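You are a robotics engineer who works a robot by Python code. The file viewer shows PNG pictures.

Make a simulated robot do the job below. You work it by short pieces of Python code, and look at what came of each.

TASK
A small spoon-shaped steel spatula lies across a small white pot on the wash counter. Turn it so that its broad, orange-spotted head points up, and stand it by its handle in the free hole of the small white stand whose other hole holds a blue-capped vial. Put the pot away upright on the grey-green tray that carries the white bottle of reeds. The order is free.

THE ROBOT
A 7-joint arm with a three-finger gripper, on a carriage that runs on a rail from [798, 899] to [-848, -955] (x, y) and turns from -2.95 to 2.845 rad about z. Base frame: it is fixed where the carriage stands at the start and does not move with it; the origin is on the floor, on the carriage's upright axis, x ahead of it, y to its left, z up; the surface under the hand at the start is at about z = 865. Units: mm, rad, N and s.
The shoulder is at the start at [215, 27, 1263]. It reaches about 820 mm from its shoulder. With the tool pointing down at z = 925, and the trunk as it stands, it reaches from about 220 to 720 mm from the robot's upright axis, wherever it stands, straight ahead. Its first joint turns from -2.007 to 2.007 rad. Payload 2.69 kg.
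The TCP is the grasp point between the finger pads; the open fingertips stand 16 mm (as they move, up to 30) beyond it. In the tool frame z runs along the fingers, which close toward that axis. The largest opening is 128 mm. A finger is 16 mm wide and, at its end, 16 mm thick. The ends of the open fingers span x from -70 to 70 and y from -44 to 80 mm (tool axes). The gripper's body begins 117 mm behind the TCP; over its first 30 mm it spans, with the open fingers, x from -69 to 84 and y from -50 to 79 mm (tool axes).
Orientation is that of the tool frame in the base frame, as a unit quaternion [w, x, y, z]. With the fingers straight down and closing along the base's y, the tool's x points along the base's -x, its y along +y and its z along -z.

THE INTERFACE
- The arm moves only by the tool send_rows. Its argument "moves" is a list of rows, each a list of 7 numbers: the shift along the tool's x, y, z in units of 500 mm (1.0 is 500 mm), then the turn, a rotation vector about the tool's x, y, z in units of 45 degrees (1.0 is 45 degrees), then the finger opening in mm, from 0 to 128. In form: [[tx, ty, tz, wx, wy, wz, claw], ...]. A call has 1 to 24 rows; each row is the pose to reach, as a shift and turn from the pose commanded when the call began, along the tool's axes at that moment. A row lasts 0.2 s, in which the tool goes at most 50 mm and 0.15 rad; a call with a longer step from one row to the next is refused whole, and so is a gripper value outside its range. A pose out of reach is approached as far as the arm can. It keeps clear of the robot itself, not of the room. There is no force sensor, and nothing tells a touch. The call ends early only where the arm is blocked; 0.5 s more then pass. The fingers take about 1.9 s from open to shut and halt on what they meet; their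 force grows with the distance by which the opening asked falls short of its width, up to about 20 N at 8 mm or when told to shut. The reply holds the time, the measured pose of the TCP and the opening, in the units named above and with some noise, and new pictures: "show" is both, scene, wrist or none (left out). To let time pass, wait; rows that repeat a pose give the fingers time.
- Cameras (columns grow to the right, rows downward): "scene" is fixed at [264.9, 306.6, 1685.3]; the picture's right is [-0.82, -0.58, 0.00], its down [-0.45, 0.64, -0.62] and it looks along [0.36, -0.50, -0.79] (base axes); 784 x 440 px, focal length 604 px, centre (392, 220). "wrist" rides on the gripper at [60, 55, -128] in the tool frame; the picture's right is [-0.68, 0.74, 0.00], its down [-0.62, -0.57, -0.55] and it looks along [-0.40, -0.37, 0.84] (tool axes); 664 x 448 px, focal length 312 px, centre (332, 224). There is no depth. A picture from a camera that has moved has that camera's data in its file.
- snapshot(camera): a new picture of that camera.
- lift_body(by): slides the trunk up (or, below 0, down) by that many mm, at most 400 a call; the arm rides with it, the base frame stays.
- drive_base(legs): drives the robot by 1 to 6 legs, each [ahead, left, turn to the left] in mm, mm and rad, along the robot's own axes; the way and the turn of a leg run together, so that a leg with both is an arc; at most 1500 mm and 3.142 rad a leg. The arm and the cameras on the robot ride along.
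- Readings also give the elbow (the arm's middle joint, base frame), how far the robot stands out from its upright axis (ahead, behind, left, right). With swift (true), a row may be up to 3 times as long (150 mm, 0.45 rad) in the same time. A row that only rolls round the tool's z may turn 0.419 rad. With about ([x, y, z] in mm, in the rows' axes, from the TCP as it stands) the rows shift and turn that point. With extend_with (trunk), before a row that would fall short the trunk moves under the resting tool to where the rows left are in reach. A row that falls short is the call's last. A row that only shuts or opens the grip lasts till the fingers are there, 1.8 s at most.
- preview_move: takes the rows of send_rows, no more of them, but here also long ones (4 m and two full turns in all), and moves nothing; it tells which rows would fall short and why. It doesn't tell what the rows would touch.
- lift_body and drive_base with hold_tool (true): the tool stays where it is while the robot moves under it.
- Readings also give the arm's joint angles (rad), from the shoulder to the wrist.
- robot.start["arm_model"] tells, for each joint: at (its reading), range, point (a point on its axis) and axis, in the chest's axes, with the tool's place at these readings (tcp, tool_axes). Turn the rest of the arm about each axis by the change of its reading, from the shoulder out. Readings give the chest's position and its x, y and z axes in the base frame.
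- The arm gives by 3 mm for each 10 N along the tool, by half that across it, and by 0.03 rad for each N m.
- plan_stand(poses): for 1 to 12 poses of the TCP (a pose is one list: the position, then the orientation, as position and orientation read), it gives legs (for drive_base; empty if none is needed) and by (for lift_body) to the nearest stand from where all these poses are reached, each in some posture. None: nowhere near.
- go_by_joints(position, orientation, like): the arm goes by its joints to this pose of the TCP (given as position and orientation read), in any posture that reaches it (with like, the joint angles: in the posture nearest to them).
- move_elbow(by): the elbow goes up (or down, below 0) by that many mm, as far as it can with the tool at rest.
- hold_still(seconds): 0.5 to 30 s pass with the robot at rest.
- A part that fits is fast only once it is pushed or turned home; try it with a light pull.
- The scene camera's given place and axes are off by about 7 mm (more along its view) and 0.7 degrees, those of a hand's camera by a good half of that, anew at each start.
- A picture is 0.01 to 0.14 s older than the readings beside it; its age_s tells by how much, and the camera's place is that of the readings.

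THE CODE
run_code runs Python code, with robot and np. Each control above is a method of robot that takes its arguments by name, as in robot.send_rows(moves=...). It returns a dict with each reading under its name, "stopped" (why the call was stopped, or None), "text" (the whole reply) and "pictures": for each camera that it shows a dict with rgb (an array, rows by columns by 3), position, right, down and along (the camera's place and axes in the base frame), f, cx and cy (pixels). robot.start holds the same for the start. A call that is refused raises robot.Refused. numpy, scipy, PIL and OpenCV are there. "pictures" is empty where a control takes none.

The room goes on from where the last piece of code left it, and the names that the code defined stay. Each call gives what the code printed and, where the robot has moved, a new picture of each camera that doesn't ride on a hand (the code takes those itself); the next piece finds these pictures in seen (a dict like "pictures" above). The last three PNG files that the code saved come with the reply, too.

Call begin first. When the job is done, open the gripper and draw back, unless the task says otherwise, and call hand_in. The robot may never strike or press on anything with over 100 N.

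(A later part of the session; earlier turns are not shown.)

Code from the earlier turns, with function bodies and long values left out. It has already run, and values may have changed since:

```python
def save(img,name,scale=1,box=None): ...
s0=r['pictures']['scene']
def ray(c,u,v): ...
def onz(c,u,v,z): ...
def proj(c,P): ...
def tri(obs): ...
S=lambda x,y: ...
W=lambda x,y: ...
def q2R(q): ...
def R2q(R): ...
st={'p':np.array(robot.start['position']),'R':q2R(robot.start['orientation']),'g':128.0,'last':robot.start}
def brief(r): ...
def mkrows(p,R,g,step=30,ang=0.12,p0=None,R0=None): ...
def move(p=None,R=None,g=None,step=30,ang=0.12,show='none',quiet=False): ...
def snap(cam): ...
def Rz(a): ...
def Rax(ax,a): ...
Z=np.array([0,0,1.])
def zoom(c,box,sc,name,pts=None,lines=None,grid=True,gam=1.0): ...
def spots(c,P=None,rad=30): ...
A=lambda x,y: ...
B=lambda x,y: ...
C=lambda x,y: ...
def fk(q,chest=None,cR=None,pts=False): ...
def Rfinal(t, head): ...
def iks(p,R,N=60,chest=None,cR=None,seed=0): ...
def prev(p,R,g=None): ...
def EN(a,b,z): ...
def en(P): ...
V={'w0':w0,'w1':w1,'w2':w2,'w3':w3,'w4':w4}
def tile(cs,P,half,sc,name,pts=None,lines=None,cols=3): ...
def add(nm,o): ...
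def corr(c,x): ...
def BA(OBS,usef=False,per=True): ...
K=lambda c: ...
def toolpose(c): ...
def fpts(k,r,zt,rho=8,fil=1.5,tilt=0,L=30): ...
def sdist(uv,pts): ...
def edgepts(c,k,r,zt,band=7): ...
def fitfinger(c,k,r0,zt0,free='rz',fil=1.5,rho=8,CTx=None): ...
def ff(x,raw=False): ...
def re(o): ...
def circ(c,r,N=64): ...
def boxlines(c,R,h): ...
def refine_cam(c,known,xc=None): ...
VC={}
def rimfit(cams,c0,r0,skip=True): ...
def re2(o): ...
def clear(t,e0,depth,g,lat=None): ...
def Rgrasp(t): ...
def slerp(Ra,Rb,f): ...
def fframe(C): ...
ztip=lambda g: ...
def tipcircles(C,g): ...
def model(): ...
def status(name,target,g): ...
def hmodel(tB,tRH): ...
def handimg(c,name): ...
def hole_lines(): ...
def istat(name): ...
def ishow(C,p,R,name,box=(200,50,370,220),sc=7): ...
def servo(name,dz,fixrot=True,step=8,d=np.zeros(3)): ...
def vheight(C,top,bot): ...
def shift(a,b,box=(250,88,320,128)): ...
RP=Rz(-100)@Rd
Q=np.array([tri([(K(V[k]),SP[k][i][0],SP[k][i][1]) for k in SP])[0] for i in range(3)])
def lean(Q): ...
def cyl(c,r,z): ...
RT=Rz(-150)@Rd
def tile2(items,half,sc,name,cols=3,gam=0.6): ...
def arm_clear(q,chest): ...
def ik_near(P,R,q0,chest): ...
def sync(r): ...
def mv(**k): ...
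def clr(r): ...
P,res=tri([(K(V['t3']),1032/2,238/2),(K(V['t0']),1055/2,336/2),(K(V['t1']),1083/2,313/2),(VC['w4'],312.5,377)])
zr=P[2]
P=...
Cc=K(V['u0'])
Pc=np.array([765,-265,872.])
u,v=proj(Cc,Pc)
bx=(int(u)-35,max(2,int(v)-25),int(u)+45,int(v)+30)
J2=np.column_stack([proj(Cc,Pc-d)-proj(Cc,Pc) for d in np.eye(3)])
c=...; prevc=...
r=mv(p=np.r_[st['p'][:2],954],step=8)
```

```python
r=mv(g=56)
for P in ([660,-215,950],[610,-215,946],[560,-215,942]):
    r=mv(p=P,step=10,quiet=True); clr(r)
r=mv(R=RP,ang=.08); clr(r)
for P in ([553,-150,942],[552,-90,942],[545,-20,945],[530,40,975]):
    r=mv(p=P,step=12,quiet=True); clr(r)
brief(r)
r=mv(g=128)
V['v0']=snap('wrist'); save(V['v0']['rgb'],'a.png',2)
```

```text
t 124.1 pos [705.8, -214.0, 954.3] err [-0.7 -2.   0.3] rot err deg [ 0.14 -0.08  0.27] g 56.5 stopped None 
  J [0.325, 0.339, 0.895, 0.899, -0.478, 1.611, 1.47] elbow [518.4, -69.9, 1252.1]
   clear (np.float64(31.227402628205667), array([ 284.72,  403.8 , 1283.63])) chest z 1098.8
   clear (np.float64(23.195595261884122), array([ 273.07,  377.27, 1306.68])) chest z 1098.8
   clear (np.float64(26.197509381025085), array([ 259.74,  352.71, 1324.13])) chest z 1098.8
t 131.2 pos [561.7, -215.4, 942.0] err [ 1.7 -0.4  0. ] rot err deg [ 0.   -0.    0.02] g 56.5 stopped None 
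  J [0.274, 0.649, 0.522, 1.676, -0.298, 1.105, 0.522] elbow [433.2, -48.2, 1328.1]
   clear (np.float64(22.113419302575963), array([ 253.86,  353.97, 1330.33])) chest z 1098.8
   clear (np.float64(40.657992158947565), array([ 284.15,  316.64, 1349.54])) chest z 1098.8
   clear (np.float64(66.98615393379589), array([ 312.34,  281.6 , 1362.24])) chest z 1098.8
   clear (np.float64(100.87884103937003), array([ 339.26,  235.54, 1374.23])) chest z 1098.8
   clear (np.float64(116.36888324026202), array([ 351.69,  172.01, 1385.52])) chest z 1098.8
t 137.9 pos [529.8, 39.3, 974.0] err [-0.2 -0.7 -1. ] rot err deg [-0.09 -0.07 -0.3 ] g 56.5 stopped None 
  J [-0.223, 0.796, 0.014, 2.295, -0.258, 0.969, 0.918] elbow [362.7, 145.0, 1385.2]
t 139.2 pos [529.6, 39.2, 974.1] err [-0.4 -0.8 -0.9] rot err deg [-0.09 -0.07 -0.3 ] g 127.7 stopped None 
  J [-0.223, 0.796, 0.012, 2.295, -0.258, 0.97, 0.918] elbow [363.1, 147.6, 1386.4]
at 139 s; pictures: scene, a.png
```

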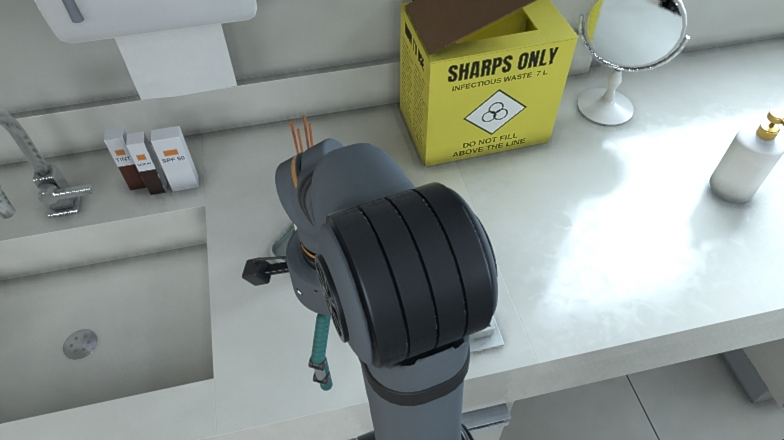

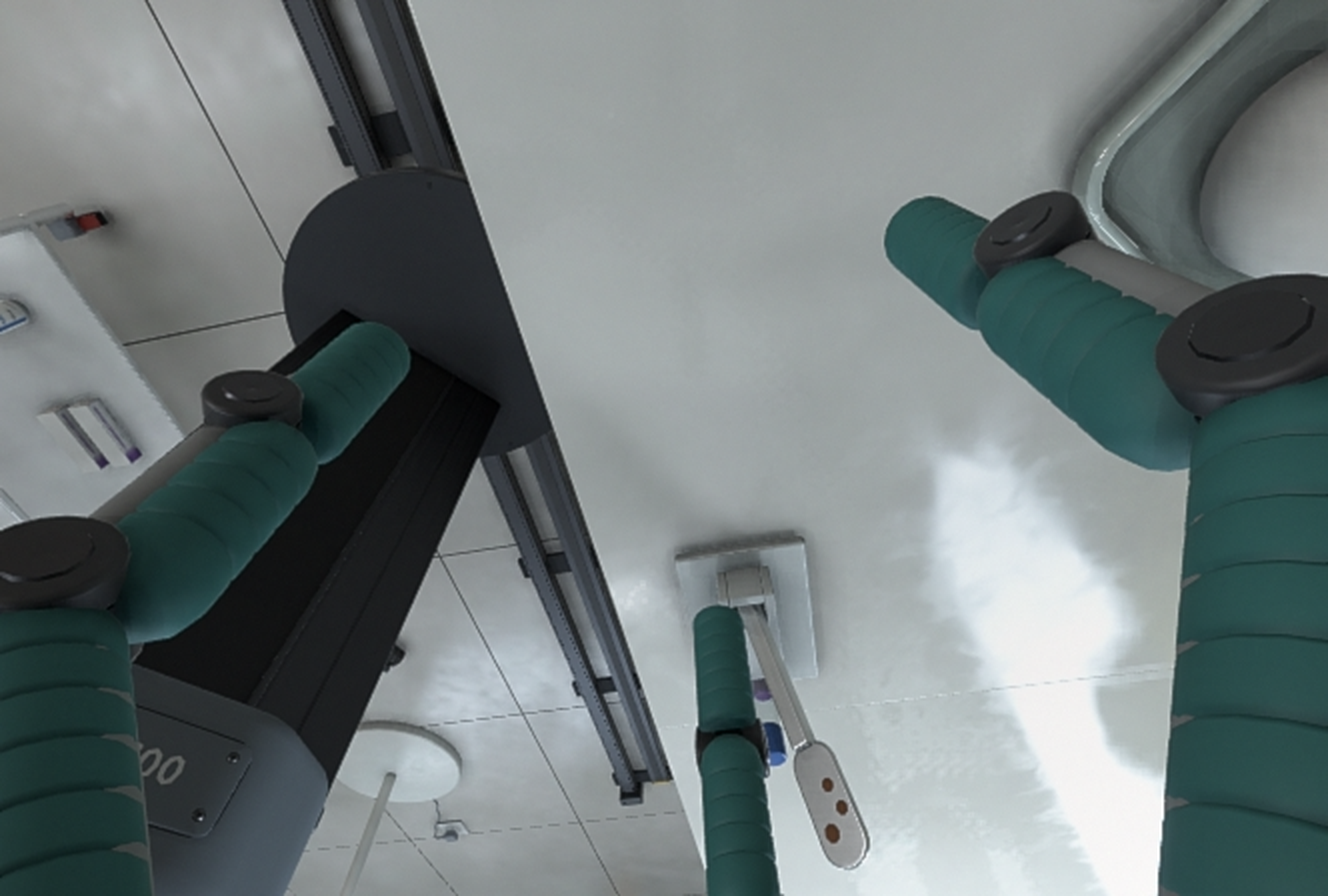

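```python
r=robot.lift_body(by=70); sync(r); assert not r['stopped']; clr(r)
prev([610,215,1045],RP)
r=mv(p=[610,215,1045],R=RP,step=14); clr(r)
r=robot.hold_still(seconds=3)
sc=snap('scene'); V['v1']=snap('wrist')
zoom(sc,(255,100,530,380),4,'a.png',grid=False)
save(V['v1']['rgb'],'b.png',2)
save((sc['rgb'].astype(float)+s0['rgb'])/2,'c.png',2)
print('spots now',spots(K(V['v0']),Q.mean(0),30),'predicted',proj(K(V['v0']),Q))
```

```text
clear (np.float64(70.37951397111397), array([ 352.6 ,  170.73, 1454.2 ])) chest z 1167.4
PREVIEW every row is in reach
t 144.0 pos [610.2, 216.6, 1044.0] err [ 0.2  1.6 -1. ] rot err deg [ 0.06 -0.25  0.34] g 127.7 stopped None 
  J [-0.586, 0.597, 0.209, 2.025, -0.284, 1.056, 1.445] elbow [403.7, 218.4, 1439.1]
   clear (np.float64(122.5657496655279), array([ 431.68,  152.84, 1441.12])) chest z 1167.4
spots now [(np.float64(416.12762762762765), np.float64(416.8498498498499), np.int64(42)), (np.float64(420.9448), np.float64(403.8328), np.int64(21)), (np.float64(413.9070796460177), np.float64(392.58141592920356), np.int64(19))] predicted [[417.64 416.19]
 [422.46 403.14]
 [415.26 391.98]]
at 147 s; pictures: scene, a.png, b.png, c.png
```

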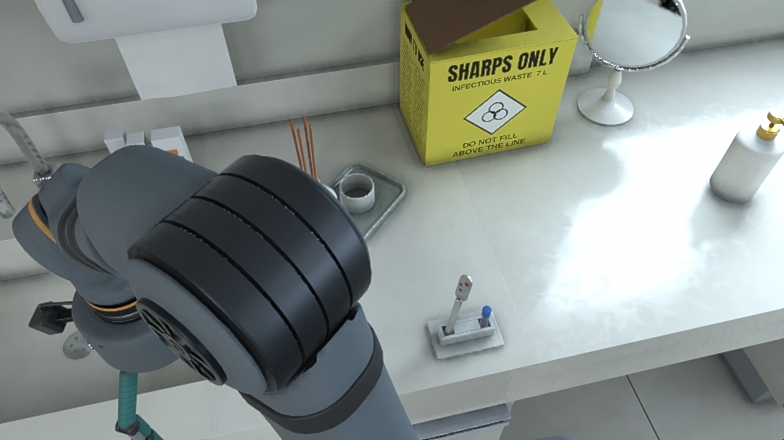

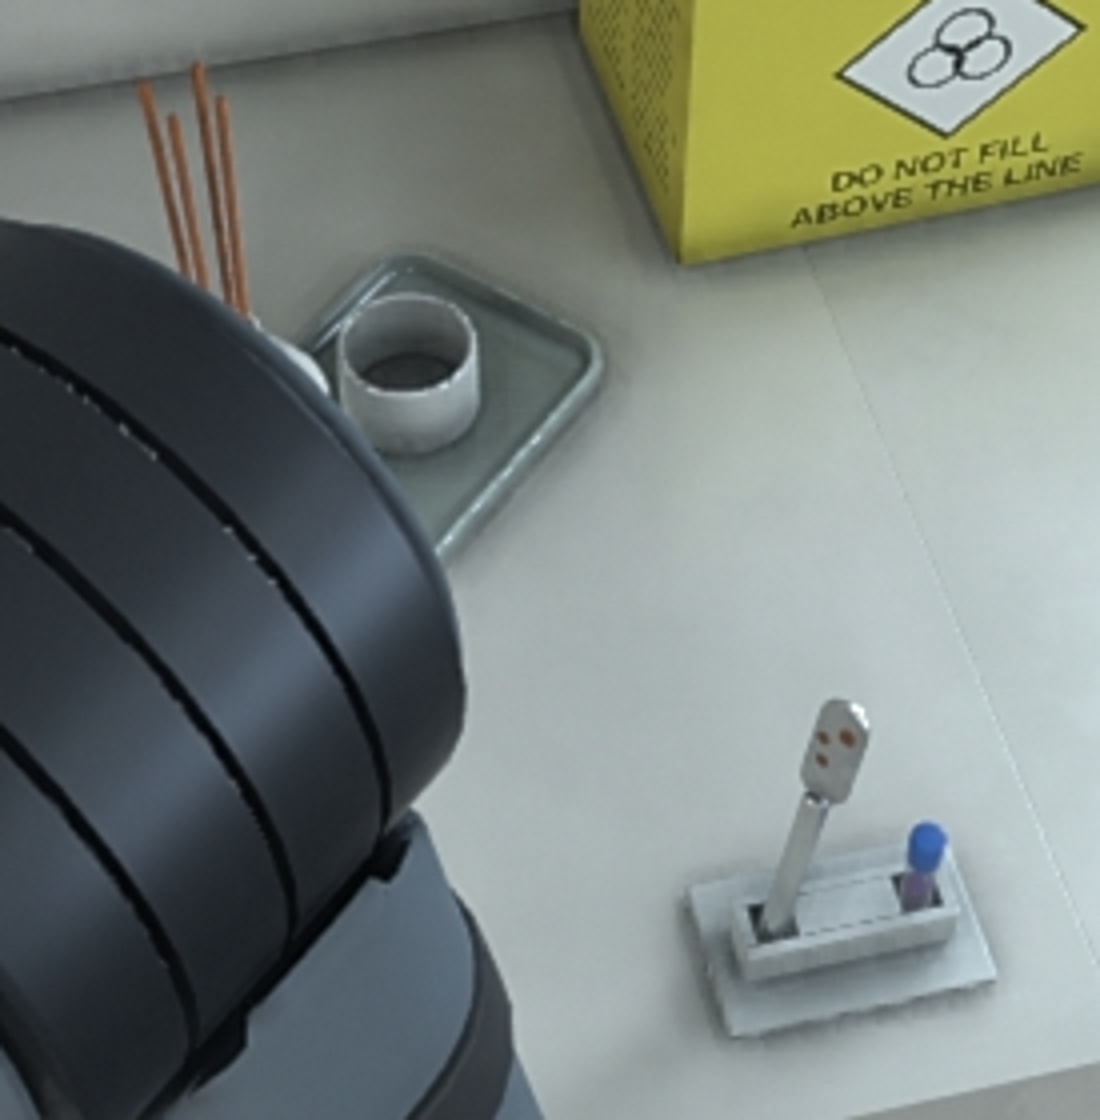

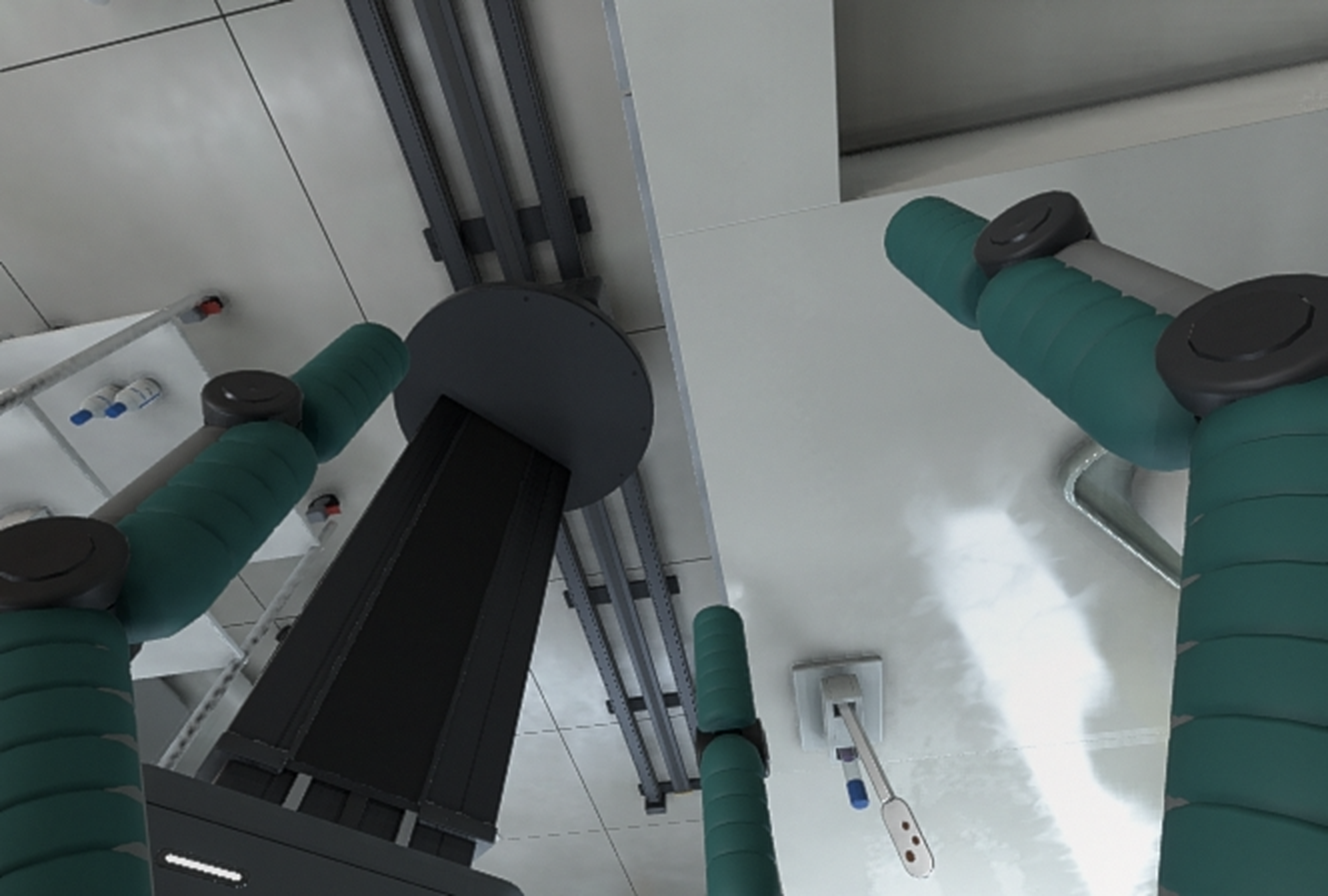

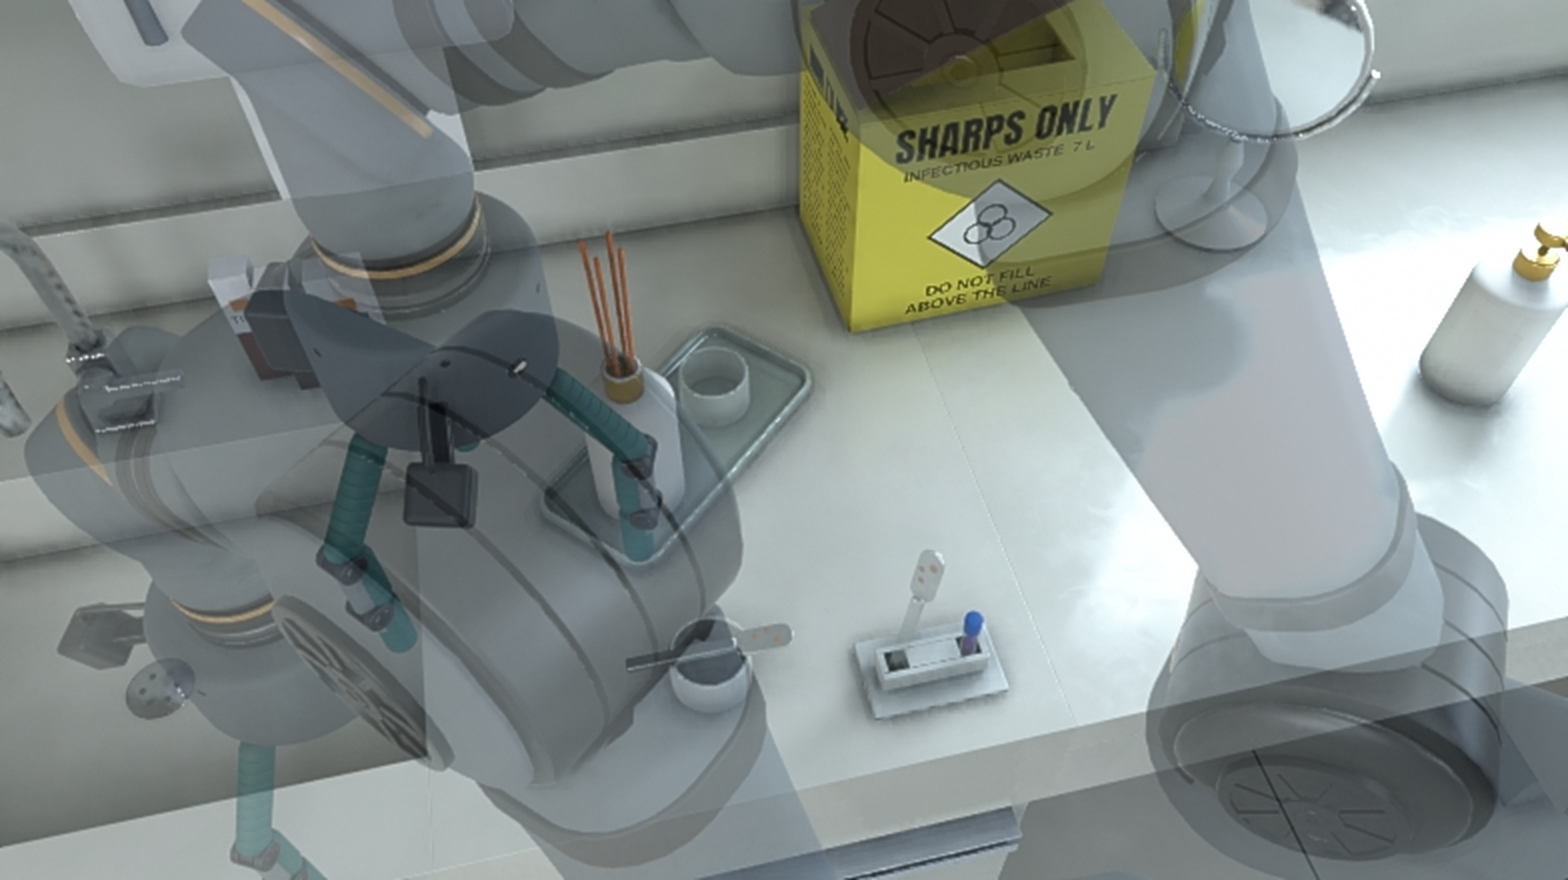

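Request:
hand_in()

```text
Handed in.
```

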